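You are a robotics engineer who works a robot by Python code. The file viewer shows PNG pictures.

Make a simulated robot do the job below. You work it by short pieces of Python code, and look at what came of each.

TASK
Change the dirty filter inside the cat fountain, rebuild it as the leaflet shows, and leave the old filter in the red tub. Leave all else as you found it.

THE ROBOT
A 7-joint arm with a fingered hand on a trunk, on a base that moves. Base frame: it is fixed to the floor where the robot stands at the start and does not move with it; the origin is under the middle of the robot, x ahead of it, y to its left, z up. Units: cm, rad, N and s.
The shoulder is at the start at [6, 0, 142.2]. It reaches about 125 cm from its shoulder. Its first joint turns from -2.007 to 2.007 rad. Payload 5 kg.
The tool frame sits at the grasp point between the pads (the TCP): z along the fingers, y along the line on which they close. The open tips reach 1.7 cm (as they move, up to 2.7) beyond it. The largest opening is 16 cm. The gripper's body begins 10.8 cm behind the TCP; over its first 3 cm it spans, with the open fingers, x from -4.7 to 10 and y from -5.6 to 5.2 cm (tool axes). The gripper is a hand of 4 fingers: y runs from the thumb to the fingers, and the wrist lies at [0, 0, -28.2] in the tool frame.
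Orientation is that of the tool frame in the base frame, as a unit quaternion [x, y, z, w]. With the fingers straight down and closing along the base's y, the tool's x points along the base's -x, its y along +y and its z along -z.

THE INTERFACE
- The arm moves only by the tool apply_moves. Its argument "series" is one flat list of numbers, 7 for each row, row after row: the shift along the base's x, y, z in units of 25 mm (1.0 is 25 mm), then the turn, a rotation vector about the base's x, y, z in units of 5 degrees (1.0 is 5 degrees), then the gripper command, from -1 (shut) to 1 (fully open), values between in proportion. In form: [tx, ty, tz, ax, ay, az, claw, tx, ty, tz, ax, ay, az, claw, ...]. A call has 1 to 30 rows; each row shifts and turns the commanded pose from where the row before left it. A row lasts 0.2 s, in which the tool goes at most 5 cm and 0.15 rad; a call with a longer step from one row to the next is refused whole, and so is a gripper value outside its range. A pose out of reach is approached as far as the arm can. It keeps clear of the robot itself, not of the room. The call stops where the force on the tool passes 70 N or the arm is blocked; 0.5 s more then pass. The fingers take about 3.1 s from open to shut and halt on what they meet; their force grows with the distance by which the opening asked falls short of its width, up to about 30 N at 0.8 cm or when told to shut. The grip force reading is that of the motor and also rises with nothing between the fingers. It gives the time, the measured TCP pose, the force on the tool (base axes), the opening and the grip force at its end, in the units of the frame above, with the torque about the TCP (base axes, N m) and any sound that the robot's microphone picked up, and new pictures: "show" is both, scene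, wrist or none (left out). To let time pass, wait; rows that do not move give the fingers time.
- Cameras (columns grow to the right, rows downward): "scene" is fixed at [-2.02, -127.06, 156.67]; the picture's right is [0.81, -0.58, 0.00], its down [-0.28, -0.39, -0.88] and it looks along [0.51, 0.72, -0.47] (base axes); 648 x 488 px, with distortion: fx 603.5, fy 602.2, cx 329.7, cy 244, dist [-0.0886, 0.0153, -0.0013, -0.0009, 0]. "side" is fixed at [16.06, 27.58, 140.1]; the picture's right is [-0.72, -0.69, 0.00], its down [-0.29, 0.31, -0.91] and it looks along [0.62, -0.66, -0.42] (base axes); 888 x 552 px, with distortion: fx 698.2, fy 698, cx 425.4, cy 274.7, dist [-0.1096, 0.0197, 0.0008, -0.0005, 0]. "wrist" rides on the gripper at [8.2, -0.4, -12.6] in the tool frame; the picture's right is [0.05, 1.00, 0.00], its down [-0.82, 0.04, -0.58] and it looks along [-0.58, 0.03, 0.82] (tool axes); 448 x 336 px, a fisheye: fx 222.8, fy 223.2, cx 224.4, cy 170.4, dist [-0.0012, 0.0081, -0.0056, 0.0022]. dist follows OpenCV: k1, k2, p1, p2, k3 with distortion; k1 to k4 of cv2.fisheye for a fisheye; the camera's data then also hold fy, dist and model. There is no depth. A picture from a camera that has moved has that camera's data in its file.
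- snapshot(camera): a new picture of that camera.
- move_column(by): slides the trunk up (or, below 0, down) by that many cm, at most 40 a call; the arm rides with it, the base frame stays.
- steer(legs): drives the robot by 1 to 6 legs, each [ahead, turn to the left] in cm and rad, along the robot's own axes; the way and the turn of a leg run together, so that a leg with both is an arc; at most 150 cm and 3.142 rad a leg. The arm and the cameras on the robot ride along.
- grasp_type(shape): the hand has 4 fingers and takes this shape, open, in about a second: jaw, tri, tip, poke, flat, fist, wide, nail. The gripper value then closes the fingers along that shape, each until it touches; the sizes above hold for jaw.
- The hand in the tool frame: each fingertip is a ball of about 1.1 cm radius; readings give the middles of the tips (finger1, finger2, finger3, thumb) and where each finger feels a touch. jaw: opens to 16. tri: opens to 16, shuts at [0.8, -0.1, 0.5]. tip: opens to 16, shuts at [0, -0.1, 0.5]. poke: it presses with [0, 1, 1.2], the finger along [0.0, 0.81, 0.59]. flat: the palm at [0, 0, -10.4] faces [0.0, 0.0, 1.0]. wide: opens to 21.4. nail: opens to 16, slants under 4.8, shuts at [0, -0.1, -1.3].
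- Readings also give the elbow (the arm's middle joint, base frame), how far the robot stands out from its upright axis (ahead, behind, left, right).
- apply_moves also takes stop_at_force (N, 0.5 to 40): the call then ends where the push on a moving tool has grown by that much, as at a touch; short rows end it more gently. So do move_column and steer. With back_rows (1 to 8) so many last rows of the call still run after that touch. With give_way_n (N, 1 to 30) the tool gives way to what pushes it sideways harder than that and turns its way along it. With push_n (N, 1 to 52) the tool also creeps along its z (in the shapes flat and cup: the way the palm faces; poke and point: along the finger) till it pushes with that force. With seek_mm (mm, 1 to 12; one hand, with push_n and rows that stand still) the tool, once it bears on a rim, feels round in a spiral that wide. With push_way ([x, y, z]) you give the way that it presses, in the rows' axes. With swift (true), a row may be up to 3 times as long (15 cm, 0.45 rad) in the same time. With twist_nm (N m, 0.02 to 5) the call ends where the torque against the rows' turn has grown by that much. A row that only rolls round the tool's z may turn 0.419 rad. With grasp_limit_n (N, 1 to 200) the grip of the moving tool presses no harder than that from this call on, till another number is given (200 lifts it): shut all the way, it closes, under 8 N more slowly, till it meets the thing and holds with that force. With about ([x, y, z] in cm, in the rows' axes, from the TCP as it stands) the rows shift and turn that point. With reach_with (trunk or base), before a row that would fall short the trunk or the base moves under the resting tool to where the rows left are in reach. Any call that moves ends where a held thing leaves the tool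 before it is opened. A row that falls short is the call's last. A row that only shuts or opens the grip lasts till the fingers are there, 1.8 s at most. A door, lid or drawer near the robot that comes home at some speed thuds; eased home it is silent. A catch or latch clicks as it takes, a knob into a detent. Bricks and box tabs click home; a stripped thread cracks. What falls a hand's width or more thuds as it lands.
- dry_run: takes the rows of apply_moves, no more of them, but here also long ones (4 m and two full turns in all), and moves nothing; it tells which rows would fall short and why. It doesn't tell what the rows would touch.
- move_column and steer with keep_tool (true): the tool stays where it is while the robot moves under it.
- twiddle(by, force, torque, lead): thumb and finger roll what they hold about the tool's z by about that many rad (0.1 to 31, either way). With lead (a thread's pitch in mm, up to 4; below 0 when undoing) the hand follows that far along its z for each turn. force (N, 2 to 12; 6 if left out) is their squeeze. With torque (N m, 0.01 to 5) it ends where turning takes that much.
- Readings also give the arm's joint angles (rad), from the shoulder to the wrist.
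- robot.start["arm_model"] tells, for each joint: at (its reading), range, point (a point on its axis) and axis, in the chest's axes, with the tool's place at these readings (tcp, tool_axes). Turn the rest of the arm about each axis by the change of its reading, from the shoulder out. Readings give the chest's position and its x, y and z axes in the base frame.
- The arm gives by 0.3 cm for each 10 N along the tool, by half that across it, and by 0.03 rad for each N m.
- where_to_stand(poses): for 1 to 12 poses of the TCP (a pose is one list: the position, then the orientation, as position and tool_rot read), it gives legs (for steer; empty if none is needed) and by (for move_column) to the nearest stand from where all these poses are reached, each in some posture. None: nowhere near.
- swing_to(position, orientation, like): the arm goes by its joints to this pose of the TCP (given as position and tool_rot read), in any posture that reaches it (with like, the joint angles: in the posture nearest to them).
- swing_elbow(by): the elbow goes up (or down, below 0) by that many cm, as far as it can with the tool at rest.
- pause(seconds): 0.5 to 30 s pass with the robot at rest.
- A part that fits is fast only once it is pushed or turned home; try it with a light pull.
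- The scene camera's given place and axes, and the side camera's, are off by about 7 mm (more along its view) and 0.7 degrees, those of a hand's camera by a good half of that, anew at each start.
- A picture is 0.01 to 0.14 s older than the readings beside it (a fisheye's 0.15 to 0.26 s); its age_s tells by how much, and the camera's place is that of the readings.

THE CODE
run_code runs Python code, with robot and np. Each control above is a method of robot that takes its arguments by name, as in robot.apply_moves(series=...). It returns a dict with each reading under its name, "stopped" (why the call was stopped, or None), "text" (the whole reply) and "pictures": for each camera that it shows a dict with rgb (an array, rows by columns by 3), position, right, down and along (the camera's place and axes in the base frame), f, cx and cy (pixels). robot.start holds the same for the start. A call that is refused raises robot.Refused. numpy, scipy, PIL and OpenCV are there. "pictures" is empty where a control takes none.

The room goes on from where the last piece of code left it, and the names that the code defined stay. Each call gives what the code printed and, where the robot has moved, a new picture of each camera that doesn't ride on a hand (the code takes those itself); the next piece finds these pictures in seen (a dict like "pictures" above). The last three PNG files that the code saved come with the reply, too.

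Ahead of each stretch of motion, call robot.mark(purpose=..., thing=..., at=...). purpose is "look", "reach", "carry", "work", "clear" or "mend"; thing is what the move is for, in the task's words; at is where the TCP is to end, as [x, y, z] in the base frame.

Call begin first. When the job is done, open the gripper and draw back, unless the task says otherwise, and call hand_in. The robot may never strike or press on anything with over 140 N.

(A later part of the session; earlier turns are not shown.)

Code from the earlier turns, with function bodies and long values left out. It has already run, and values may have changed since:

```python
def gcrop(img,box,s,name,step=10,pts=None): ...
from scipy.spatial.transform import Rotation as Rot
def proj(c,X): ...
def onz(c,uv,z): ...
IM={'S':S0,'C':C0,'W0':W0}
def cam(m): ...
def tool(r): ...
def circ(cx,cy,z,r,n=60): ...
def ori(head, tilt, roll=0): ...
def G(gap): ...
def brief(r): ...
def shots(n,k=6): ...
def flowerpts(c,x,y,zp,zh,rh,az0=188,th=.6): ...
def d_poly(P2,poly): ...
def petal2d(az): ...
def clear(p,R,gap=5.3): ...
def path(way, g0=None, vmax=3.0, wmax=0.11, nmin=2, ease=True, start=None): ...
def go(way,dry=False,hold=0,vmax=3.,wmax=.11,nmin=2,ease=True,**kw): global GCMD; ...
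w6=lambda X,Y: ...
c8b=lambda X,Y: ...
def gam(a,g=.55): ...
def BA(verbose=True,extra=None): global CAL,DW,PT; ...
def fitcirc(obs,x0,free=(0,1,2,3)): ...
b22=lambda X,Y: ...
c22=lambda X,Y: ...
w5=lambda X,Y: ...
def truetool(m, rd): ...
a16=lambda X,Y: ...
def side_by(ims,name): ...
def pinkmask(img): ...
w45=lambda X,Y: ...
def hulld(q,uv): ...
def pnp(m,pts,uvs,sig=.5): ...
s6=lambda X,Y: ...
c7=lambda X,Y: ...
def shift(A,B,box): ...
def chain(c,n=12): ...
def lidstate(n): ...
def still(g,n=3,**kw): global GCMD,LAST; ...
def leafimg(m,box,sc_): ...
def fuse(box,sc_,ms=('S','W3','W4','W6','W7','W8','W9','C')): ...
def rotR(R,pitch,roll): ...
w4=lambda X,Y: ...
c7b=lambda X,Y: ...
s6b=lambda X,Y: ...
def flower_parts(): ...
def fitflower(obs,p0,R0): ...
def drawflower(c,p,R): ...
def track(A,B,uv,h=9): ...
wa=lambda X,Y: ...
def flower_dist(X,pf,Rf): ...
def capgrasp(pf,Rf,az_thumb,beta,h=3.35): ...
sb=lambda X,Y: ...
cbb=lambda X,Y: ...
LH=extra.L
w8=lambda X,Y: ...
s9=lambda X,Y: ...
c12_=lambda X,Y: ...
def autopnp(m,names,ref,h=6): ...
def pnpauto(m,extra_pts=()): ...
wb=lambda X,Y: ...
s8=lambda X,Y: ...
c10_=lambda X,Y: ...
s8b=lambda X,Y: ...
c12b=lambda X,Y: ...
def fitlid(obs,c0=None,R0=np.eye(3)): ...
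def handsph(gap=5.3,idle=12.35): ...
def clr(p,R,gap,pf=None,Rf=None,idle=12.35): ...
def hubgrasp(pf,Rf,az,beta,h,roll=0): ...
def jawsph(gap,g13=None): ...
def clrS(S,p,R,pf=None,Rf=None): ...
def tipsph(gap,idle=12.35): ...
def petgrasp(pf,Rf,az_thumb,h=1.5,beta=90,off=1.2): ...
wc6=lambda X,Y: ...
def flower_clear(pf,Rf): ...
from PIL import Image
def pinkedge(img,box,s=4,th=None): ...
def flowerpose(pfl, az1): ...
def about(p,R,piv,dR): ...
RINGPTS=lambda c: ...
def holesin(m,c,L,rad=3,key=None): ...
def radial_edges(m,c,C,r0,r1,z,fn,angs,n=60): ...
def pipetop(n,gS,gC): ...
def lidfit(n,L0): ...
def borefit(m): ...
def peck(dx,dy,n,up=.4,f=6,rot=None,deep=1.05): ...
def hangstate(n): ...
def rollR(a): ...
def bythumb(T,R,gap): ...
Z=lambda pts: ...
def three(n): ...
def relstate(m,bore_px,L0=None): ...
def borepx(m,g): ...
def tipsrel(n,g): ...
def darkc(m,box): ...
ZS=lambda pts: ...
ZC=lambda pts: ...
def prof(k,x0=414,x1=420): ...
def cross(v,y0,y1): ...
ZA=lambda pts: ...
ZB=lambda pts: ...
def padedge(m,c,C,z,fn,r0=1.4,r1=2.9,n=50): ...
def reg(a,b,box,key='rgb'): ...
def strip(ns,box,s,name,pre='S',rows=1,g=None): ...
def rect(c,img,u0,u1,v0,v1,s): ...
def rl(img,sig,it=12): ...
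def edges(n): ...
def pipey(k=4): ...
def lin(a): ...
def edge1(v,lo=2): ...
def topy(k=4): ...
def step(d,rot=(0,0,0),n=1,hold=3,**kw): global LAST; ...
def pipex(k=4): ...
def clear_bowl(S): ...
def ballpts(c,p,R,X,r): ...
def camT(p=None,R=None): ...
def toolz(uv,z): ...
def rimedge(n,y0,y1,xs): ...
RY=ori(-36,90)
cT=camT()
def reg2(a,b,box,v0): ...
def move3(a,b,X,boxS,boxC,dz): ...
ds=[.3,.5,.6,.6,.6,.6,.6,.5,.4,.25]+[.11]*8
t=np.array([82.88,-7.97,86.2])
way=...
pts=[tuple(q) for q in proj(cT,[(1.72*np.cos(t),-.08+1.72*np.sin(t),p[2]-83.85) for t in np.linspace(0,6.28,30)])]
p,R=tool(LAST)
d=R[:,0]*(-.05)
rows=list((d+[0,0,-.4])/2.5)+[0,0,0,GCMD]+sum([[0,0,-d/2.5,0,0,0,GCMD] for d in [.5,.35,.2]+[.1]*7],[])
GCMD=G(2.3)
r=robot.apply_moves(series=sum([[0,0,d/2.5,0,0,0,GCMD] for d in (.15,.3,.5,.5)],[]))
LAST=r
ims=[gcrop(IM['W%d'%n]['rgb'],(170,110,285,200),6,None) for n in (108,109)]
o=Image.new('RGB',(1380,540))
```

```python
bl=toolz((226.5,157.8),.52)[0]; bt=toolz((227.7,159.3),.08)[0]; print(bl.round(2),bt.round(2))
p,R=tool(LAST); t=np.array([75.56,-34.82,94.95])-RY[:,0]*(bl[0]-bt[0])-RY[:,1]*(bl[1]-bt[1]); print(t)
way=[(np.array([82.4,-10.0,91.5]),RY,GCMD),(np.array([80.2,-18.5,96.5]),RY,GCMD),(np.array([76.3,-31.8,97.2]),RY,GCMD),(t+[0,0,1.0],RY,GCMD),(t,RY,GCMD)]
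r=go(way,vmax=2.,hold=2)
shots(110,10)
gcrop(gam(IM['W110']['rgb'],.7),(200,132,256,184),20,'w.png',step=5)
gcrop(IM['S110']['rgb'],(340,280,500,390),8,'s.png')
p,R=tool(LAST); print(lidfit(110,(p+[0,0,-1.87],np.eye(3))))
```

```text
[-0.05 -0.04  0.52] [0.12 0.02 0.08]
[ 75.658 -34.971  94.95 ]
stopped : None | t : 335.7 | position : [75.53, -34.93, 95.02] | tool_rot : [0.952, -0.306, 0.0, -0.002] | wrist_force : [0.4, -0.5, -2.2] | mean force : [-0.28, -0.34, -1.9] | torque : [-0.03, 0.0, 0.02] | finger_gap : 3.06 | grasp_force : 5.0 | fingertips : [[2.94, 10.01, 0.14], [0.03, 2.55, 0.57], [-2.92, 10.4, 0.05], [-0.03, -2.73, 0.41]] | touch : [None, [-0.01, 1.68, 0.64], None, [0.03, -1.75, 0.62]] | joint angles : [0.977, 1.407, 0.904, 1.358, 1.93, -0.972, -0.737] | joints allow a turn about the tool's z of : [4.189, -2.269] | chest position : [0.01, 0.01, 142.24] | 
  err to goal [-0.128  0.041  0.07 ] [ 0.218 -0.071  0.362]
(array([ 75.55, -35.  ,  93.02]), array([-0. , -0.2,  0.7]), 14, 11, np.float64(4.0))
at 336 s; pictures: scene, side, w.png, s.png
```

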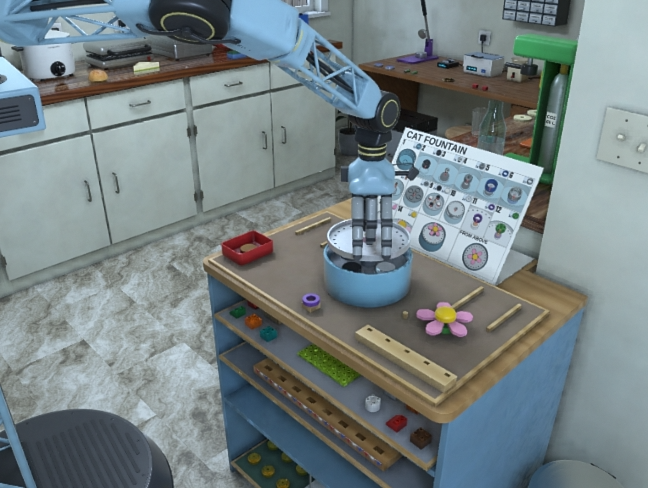

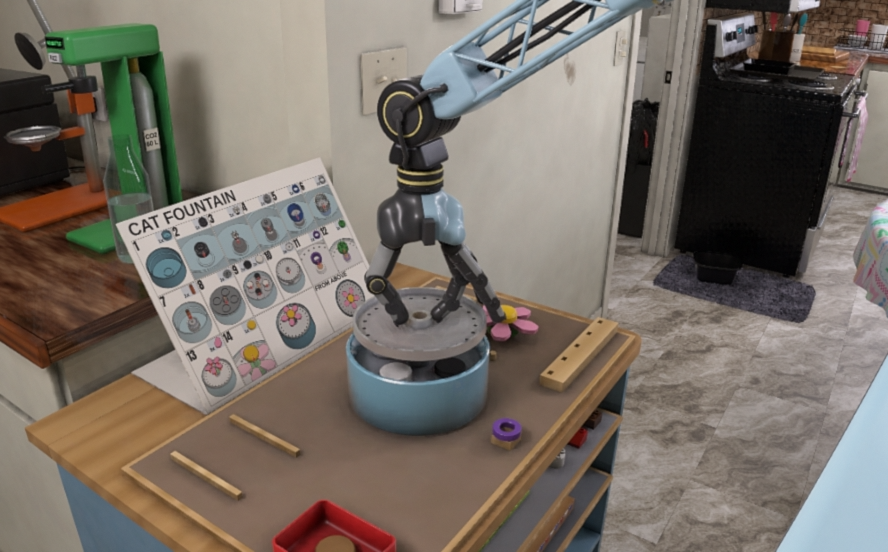

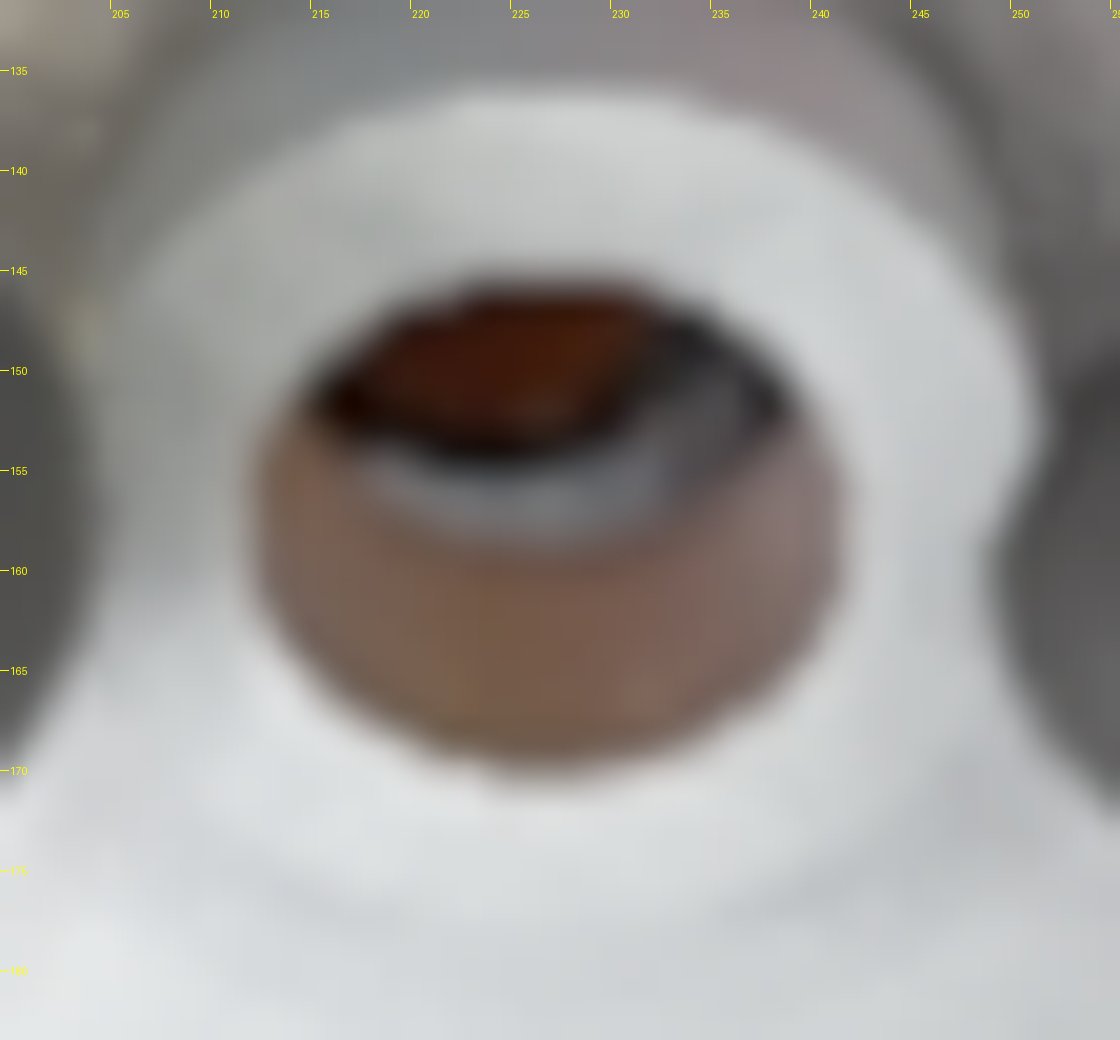

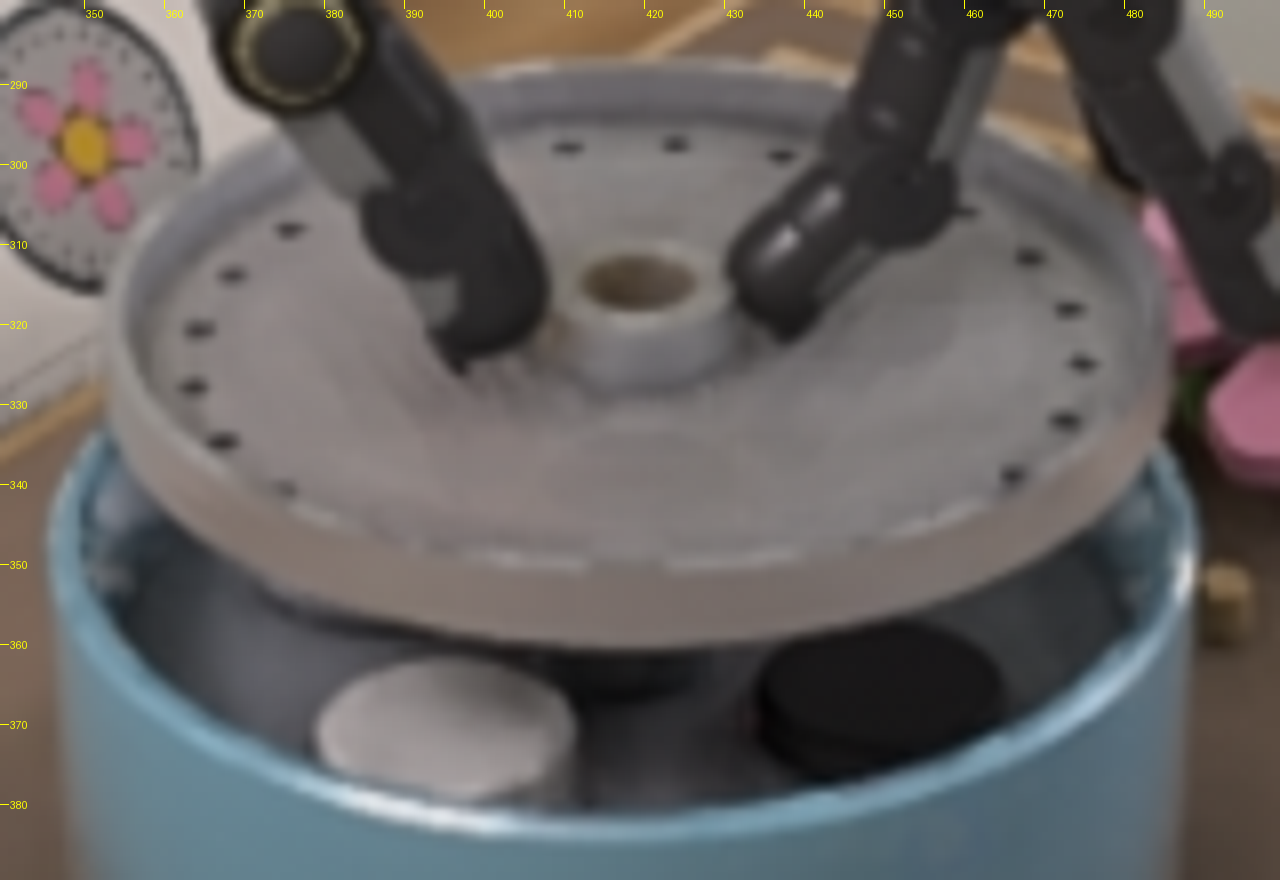

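```python
def lidfit2(n,L0):
    L=L0
    for it in range(3):
        obs=[]
        for m,rad in (('S',2),('C',1)):
            c=cam(m); h=holesin(m+str(n),c,L,rad)
            if it>0 and len(h):
                a=LH[4]+np.arange(24)*np.pi/12; q=proj(c,L[0]+np.c_[LH[3]*np.cos(a),LH[3]*np.sin(a),np.zeros(24)]@L[1].T)
                h=np.array([u for u in h if np.linalg.norm(q-u,axis=1).min()<.8])
            obs.append((c,h))
        L=fitlid(obs,L[0],L[1])
    return L[0].round(2),np.degrees(Rot.from_matrix(L[1]).as_rotvec()).round(1),[len(o[1]) for o in obs],round(L[2],1)
a=lidfit2(110,(np.array([75.55,-35,93.02]),np.eye(3))); print(a)
for n in (0,23,25,55): 
    b=lidfit2(n,(np.array([75.77,-34.73,88.85]),np.eye(3))); print(n,b,(RY.T@(b[0]-a[0])).round(2))
```

```text
(array([ 75.57, -35.01,  92.99]), array([-0.4, -0. ,  0.3]), [14, 6], np.float64(0.6))
0 (array([ 75.72, -34.77,  88.84]), array([ 0. , -0. ,  0.2]), [14, 6], np.float64(0.6)) [-0.02 -0.28  4.15]
23 (array([ 75.74, -34.88,  88.84]), array([ 0. , -0.1, -2.2]), [18, 6], np.float64(0.6)) [ 0.06 -0.21  4.15]
25 (array([ 75.73, -34.87,  88.84]), array([ 0. , -0.1, -2.2]), [18, 7], np.float64(0.7)) [ 0.05 -0.21  4.15]
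55 (array([ 75.79, -34.88,  88.82]), array([ 0.2, -0. ,  0. ]), [12, 4], np.float64(0.7)) [ 0.1  -0.23  4.17]
at 336 s; pictures: none, as the robot has not moved
```

```python
p,R=tool(LAST); d=R[:,0]*.07+R[:,1]*(-.24)
rows=list(d/2.5)+[0,0,0,GCMD]+[0,0,0,0,0,0,GCMD]+[0,0,-.1/2.5,0,0,0,GCMD]*8+[0,0,0,0,0,0,GCMD]*3
r=robot.apply_moves(series=rows,stop_at_force=2.5); LAST=r; brief(r)
shots(111,10)
gcrop(gam(IM['W111']['rgb'],.7),(200,132,256,184),14,'w.png',step=5)
p,R=tool(LAST); print(lidfit2(111,(p+[0,0,-2.0],np.eye(3))))
```

```text
stopped : None | t : 338.4 | position : [75.78, -34.97, 94.06] | tool_rot : [0.952, -0.306, 0.0, -0.002] | wrist_force : [-0.5, 0.7, -1.4] | mean force : [-0.56, 0.22, -1.47] | torque : [-0.01, 0.02, 0.03] | finger_gap : 3.06 | grasp_force : 5.1 | fingertips : [[2.94, 10.01, 0.14], [0.03, 2.55, 0.57], [-2.92, 10.4, 0.05], [-0.03, -2.73, 0.41]] | touch : [None, [0.06, 1.71, 0.58], None, [-0.01, -1.64, 0.62]] | joint angles : [0.969, 1.419, 0.899, 1.344, 1.927, -0.969, -0.738] | joints allow a turn about the tool's z of : [4.189, -2.269] | chest position : [0.02, 0.01, 142.24] | 
(array([ 75.81, -34.81,  92.18]), array([1.1, 2.7, 0.3]), [10, 6], np.float64(0.8))
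at 338 s; pictures: scene, side, w.png
```

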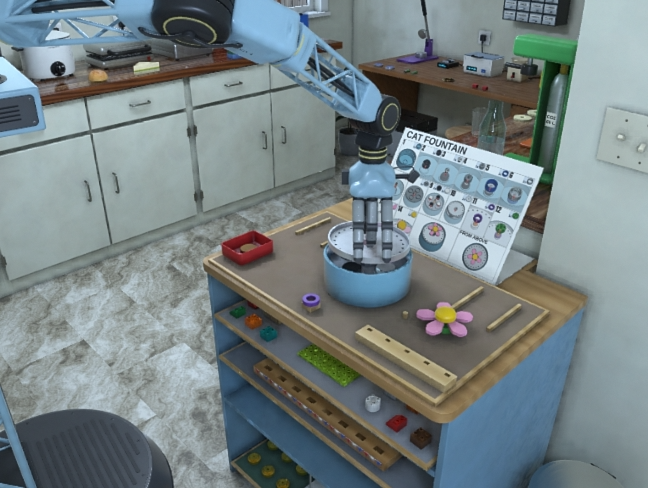

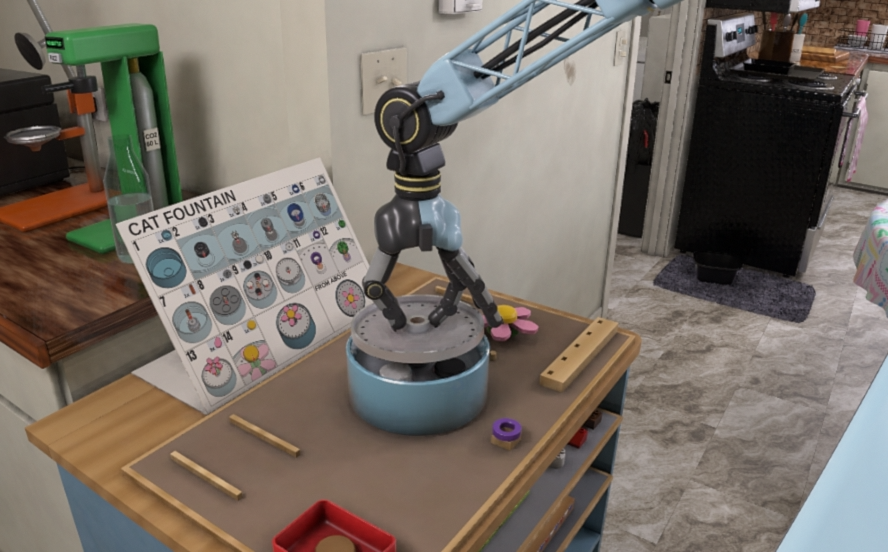

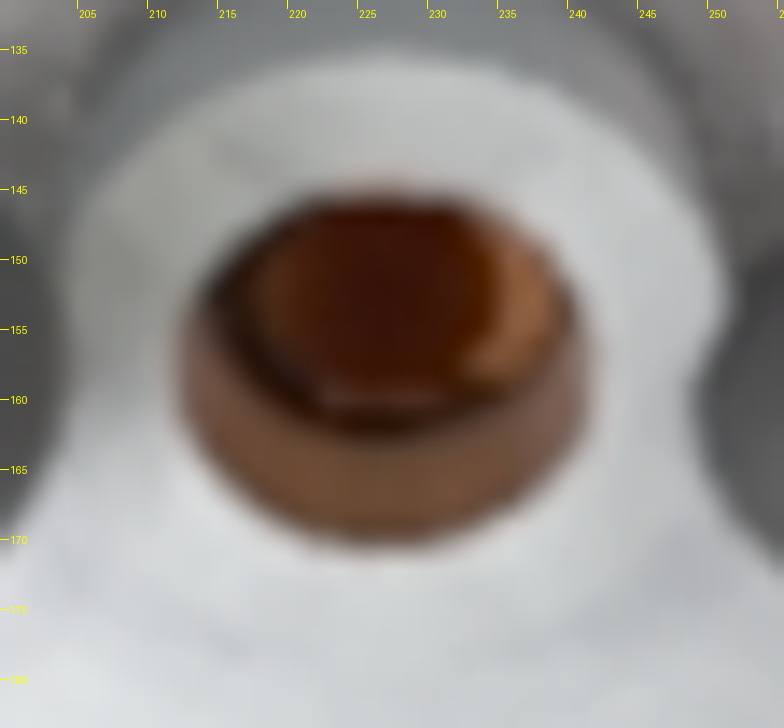

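```python
p,R=tool(LAST); d=R[:,0]*(-.1)
rows=list((d+[0,0,-.2])/2.5)+[0,0,0,GCMD]+sum([[0,0,-d/2.5,0,0,0,GCMD] for d in [.3,.35,.35,.35,.3,.3,.3,.25,.2]+[.1]*9],[])
r=robot.apply_moves(series=rows,stop_at_force=2.5); LAST=r; brief(r)
shots(112,10)
p,R=tool(LAST); print(lidfit2(112,(np.array([75.75,-34.8,p[2]-1.9]),np.eye(3))))
gcrop(IM['S112']['rgb'],(340,280,510,400),7.5,'s.png')
gcrop(gam(IM['W112']['rgb'],.8),(90,30,390,250),4,'w.png')
```

```text
stopped : stopped in row 18: the force on the tool changed by as much as was asked; the commanded pose now lies on the row's line, as far along as the tool got | t : 342.5 | position : [75.78, -34.85, 90.96] | tool_rot : [0.952, -0.306, 0.0, -0.001] | wrist_force : [0.0, -0.1, -2.0] | torque : [-0.08, 0.0, -0.02] | finger_gap : 3.06 | grasp_force : 5.2 | fingertips : [[3.07, 10.13, 0.14], [0.03, 2.55, 0.57], [-2.92, 10.4, 0.05], [-0.03, -2.73, 0.41]] | touch : [[2.87, 9.71, 0.94], [0.04, 1.63, 0.59], None, [0.01, -1.74, 0.6]] | joint angles : [0.953, 1.463, 0.876, 1.314, 1.904, -0.942, -0.735] | joints allow a turn about the tool's z of : [4.189, -2.269] | chest position : [0.02, 0.02, 142.24] | stopped in row 18 : the force on the tool changed by as much as was asked; the commanded pose now lies on the row's line, as far along as the tool got | 
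(array([ 75.8 , -34.77,  88.85]), array([-0.6,  0.8,  0.3]), [12, 5], np.float64(0.6))
at 343 s; pictures: scene, side, s.png, w.png
```

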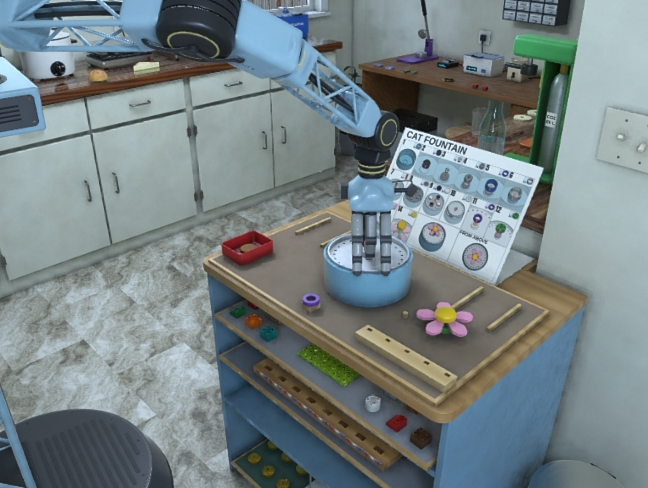

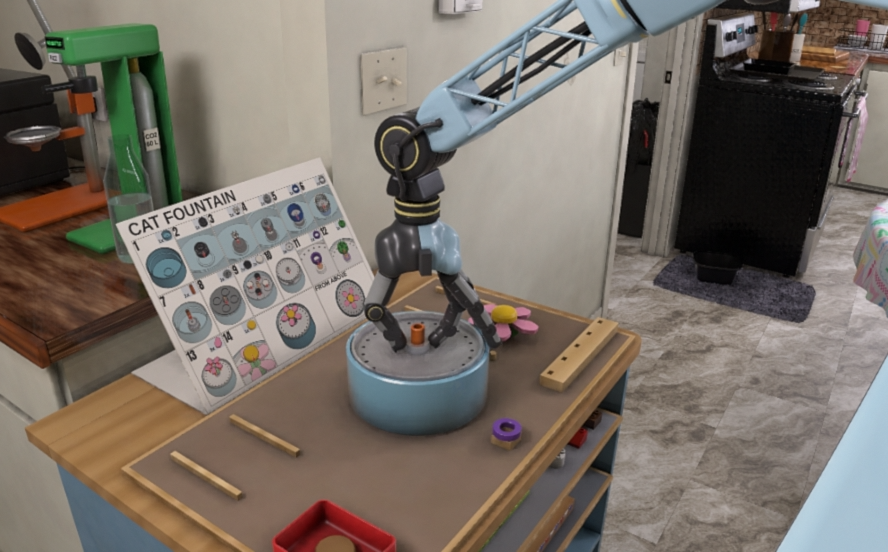

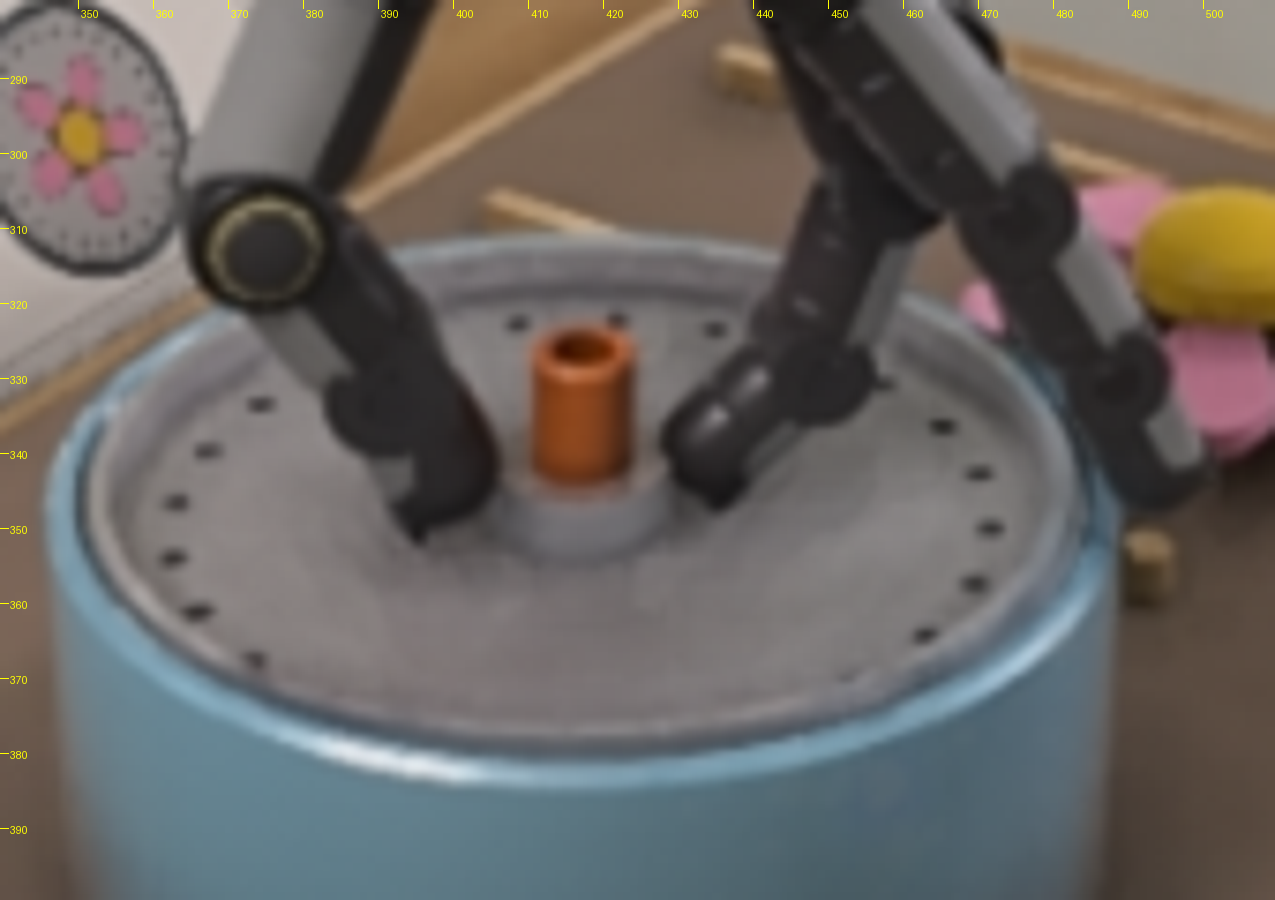

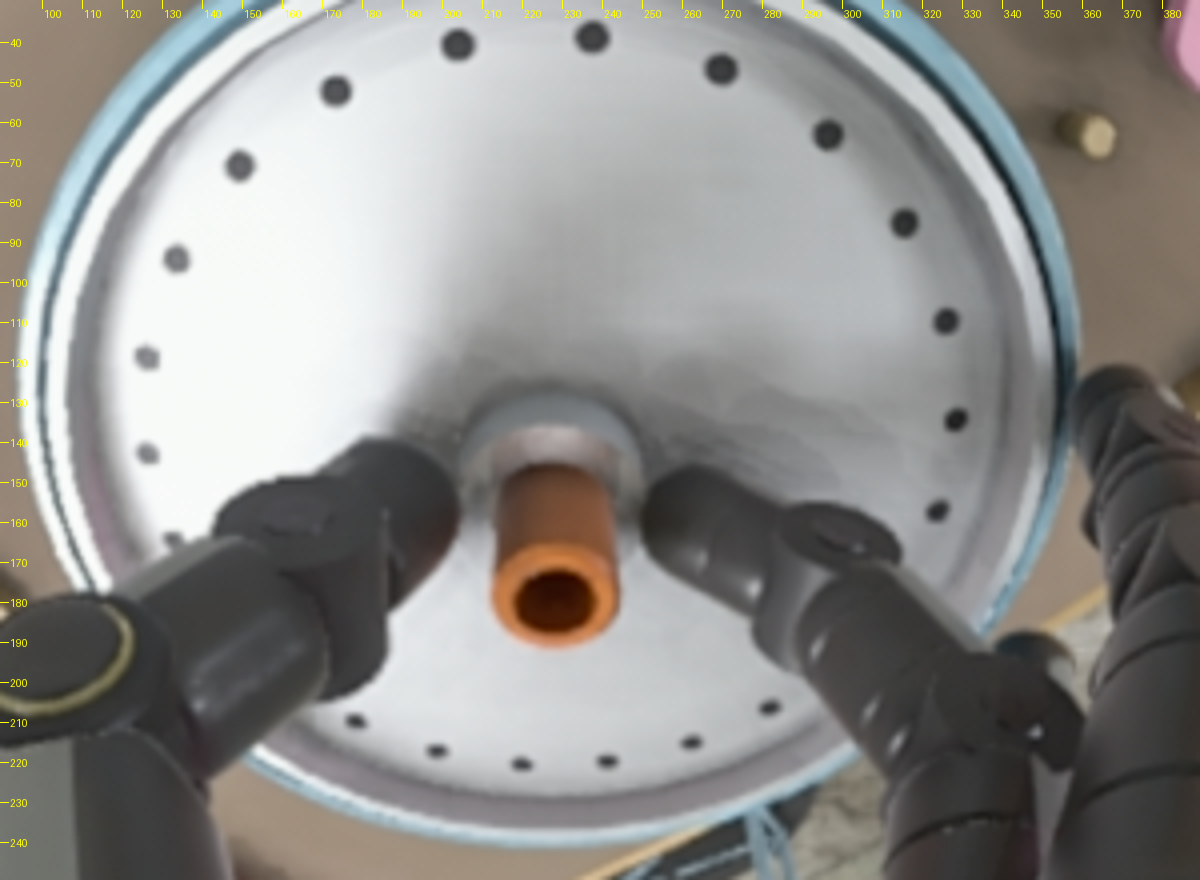

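```python
robot.mark(purpose='clear',thing='lid',at=[75.7,-34.85,95.2])
r=still(G(4.2),1)
p,R=tool(LAST)
RR=RY@Rot.from_rotvec([np.radians(-4),0,0]).as_matrix(); print(RR[:,1])
robot.mark(purpose='reach',thing='purple ring',at=[59.6,-35.15,83.3])
t=np.array([59.61,-35.15,85.7])
way=[(p+[0,0,2.2],RY,G(4.3)),(p+[-.6,0,4.6],RY,G(4.5)),(np.array([66.5,-35.0,95.5]),RR,G(4.8)),(np.array([60.6,-35.15,91.5]),RR,G(4.9)),(t,RR,G(4.9))]
ps=path(way,vmax=2.4)
for q in ps:
    S=tipsph(8*(q[2]+1),12.35).copy(); S[:,:3]=q[0]+S[:,:3]@q[1].T; print(q[0].round(1),clear_bowl(S)[:2],end='; ')
r=go(way,vmax=2.4,hold=1)
shots(113); p,R=tool(LAST)
c=camT(p,R); pts=[tuple(q) for q in proj(c,circ(59.61,-35.13,83.25,1.875,n=30))]
gcrop(gam(IM['W113']['rgb'],.8),(170,100,280,190),10,'w.png',pts=pts)
print(lidfit2(113,(np.array([75.75,-34.8,88.85]),np.eye(3))))
```

```text
stopped : None | t : 344.0 | position : [75.79, -34.86, 90.93] | tool_rot : [0.952, -0.306, 0.0, -0.002] | wrist_force : [1.1, 0.3, -0.6] | mean force : [-0.05, 0.0, 0.12] | torque : [0.04, 0.0, -0.07] | finger_gap : 4.02 | grasp_force : 0.0 | fingertips : [[3.01, 11.08, -0.41], [0.02, 3.07, 0.62], [-3.0, 11.03, -0.22], [0.01, -3.23, 0.4]] | joint angles : [0.955, 1.464, 0.878, 1.312, 1.906, -0.942, -0.738] | joints allow a turn about the tool's z of : [4.189, -2.269] | chest position : [0.02, 0.02, 142.24] | 
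[-0.586 -0.807  0.07 ]
[ 75.8 -34.9  92.1] (np.float64(3.34), np.float64(1.02)); [ 75.8 -34.9  93.6] (np.float64(4.69), np.float64(1.11)); [ 75.3 -34.9  95.5] (np.float64(6.5), np.float64(2.07)); [ 74.2 -34.9  95.5] (np.float64(6.21), np.float64(1.85)); [ 72.  -34.9  95.5] (np.float64(4.84), np.float64(1.84)); [ 69.2 -34.9  95.5] (np.float64(4.01), np.float64(3.53)); [ 66.7 -35.   95.5] (np.float64(3.81), np.float64(5.6)); [ 64.4 -35.1  94.9] (np.float64(3.01), np.float64(7.52)); [ 62.2 -35.1  93.5] (np.float64(1.8), np.float64(9.36)); [ 60.8 -35.1  91.9] (np.float64(1.97), np.float64(10.35)); [ 60.2 -35.2  90.3] (np.float64(2.09), np.float64(10.53)); [ 59.8 -35.2  88.6] (np.float64(2.17), np.float64(10.18)); [ 59.7 -35.2  87. ] (np.float64(1.95), np.float64(9.18)); [ 59.6 -35.2  85.7] (np.float64(1.72), np.float64(8.41)); stopped : None | t : 347.4 | position : [59.48, -35.09, 85.62] | tool_rot : [0.95, -0.311, -0.011, 0.037] | wrist_force : [-0.6, -0.2, 0.5] | torque : [0.02, -0.03, 0.03] | finger_gap : 4.78 | grasp_force : 0.1 | fingertips : [[2.99, 12.23, -1.37], [-0.05, 3.49, 0.8], [-3.05, 12.18, -1.28], [0.03, -3.65, 0.41]] | joint angles : [1.079, 1.377, 0.698, 1.689, 1.676, -0.759, -0.452] | joints allow a turn about the tool's z of : [4.189, -2.443] | chest position : [-0.0, 0.02, 142.25] | 
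  err to goal [-0.13  0.06 -0.08] [-0.412  0.151 -0.249]
(array([ 75.82, -34.8 ,  88.83]), array([-0.1,  0.1,  0.3]), [11, 5], np.float64(0.3))
at 347 s; pictures: scene, side, w.png
```

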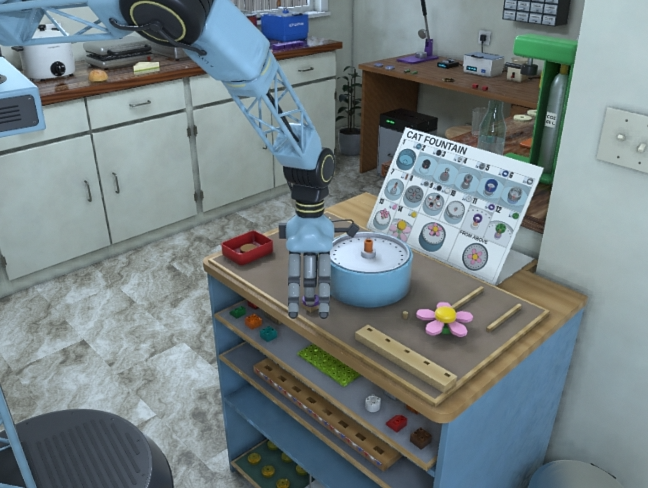

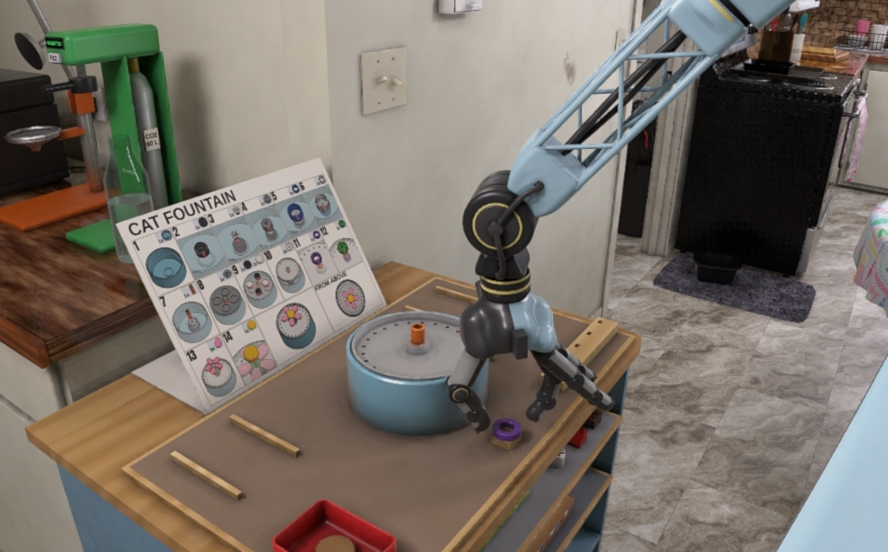

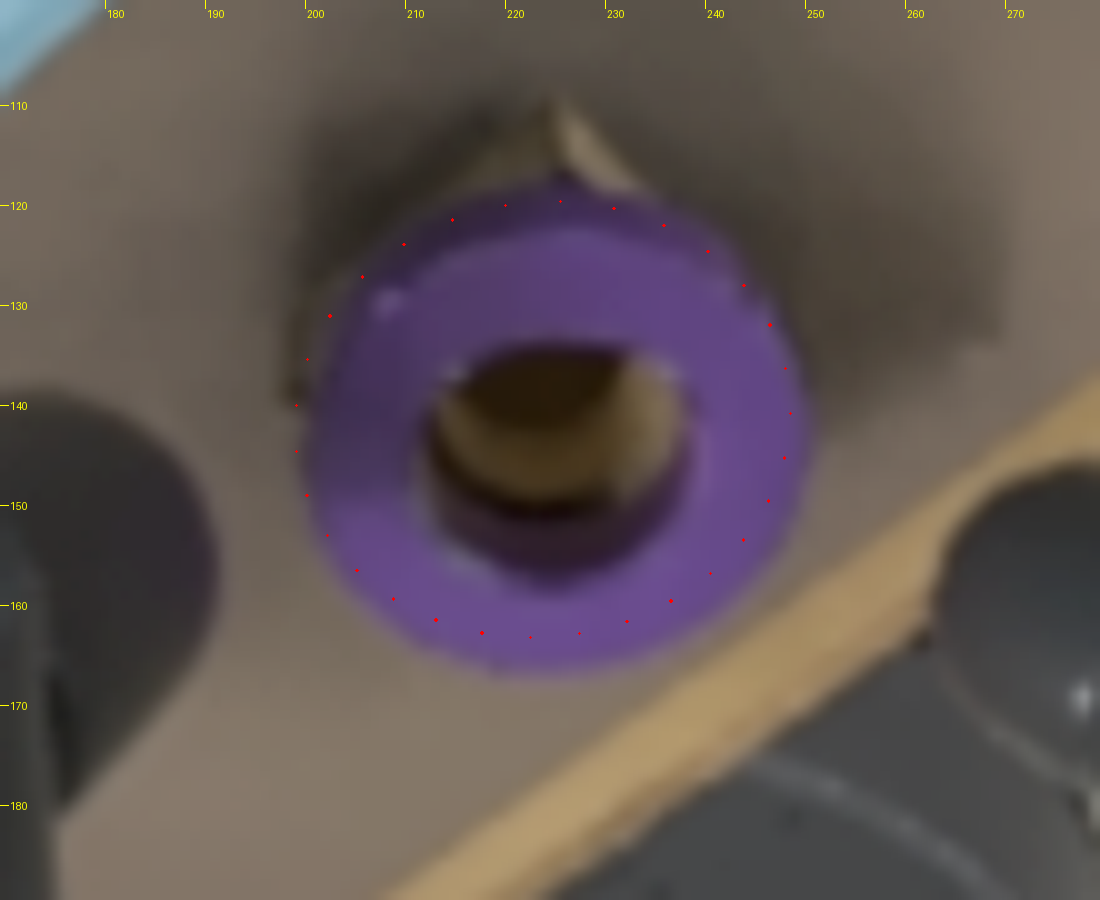

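```python
p,R=tool(LAST); c=camT(p,R)
gcrop(IM['S113']['rgb'],(470,395,560,460),14,'s.png',step=5)
E=padedge('S113',cam('S'),(59.61,-35.13),83.25,lambda s:s[:,2]-s[:,1],r0=1.3,r1=2.6); 
q0=proj(cam('S'),[[59.61,-35.13,83.25]])[0]; E=E[E[:,1]<q0[1]+1]; print(q0,len(E))
Ew=padedge('W113',c,(59.45,-35.0),83.25,lambda s:s[:,2]-s[:,1],r0=1.3,r1=2.6); Ew=Ew[Ew[:,1]>143]
x,res=fitcirc([(cam('S'),E),(c,Ew)],[59.5,-35.1,83.25,1.875]); print(x,res)
for z in (83.2,83.4): print(onz(c,np.array((224.8,145.8)),z).round(2))
for uv in ((240,163),(262,149),(249,174)):
    X=onz(c,np.array(uv,float),81.6); print(X.round(2),(RY.T@(X-x[:3])).round(2))
```

```text
[506.595 426.57 ] 16
[ 59.387 -35.073  83.403   1.923] [-0.4 -0.5 -0.5 -0.6 -0.9  1.4  1.1  0.9  0.6  0.3  0.3 -0.  -0.2 -0.3 -0.4 -0.4  0.7  0.5  0.4  0.3  0.2  0.1  0.1  0.  -0.2 -0.5 -0.7 -0.6 -0.5 -0.  -0.
 -0.2]
[ 59.31 -35.02  83.2 ]
[ 59.42 -35.07  83.4 ]
[ 56.2  -34.81  81.6 ] [-2.74  1.66  1.8 ]
[ 56.34 -37.15  81.6 ] [-1.24  3.47  1.8 ]
[ 54.63 -34.88  81.6 ] [-3.96  2.64  1.8 ]
at 347 s; pictures: s.png
```

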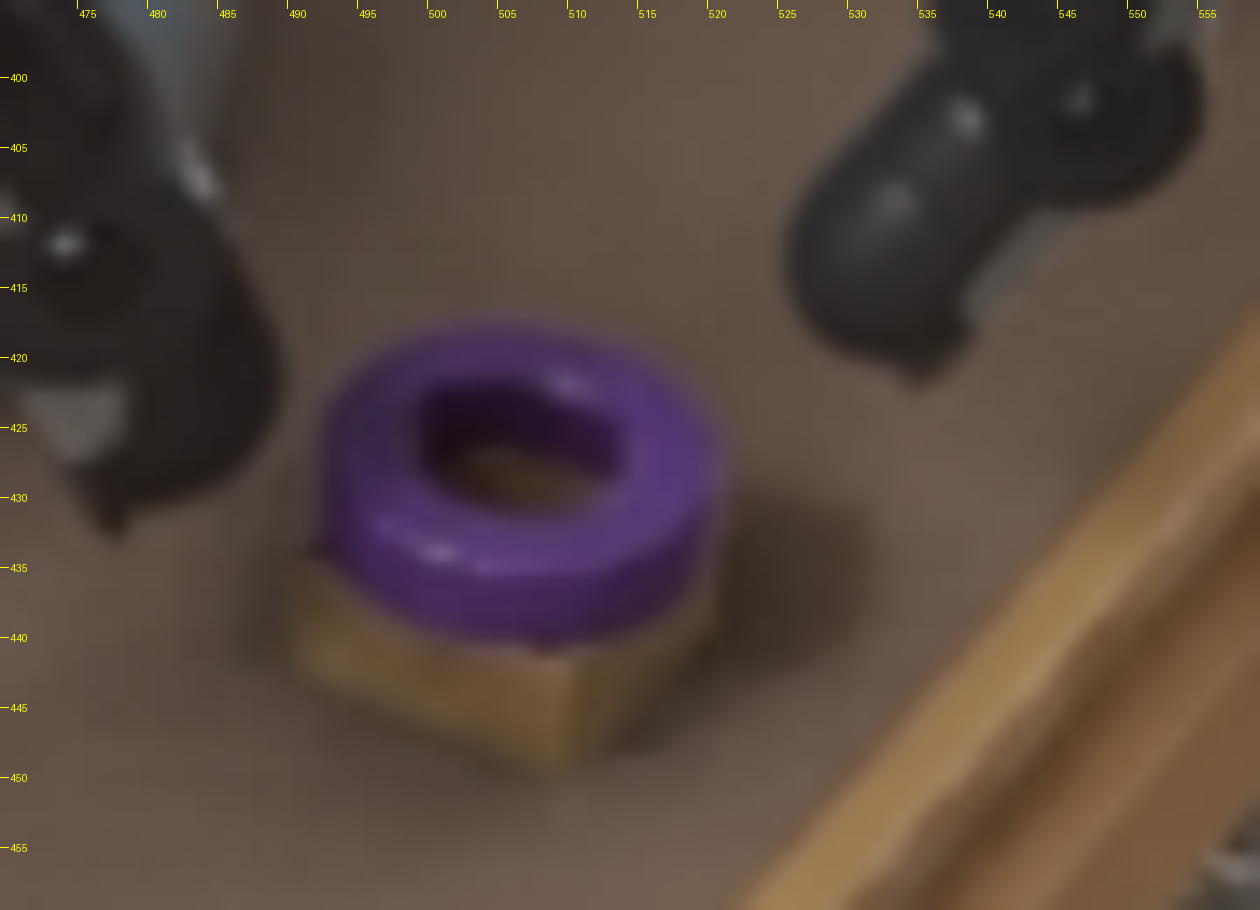

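```python
RR=ori(-12,90)@Rot.from_rotvec([np.radians(-4),0,0]).as_matrix()
cg=np.array([59.40,-35.07,83.0])     # where the middle between the balls should be
t=cg-RR@np.array([0,-.08,.52]); print(t)
r=go([(t+[0,0,1.0],ori(-17,90)@Rot.from_rotvec([np.radians(-4),0,0]).as_matrix(),G(4.7)),(t,RR,G(4.5))],vmax=.6,wmax=.09,stop_at_force=2.5)
shots(114); p,R=tool(LAST)
pts=[tuple(q) for q in proj(cT,[(1.9*np.cos(a),-.08+1.9*np.sin(a),.2+.07*1.9*np.sin(a)) for a in np.linspace(0,6.28,30)])]
gcrop(gam(IM['W114']['rgb'],.8),(170,110,285,200),10,'w.png',pts=pts)
gcrop(IM['S114']['rgb'],(470,395,560,460),14,'s.png',step=5)
gcrop(IM['C114']['rgb'],(285,275,335,320),22,'c.png',step=5)
```

```text
[ 59.391 -35.113  83.524]
stopped : None | t : 349.2 | position : [59.51, -34.97, 83.52] | tool_rot : [0.994, -0.102, -0.004, 0.033] | wrist_force : [-0.4, -0.9, -1.1] | torque : [0.01, 0.01, -0.01] | finger_gap : 4.55 | grasp_force : 0.0 | fingertips : [[2.99, 12.23, -1.37], [0.09, 3.43, 0.61], [-3.05, 12.18, -1.28], [0.02, -3.69, 0.41]] | joint angles : [1.086, 1.417, 0.691, 1.681, 1.6, -0.731, -0.834] | joints allow a turn about the tool's z of : [3.84, -2.094] | chest position : [0.09, 0.07, 142.52] | 
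  err to goal [ 0.119  0.143 -0.004] [0.2   0.029 0.28 ]
at 349 s; pictures: scene, side, w.png, s.png, c.png
```

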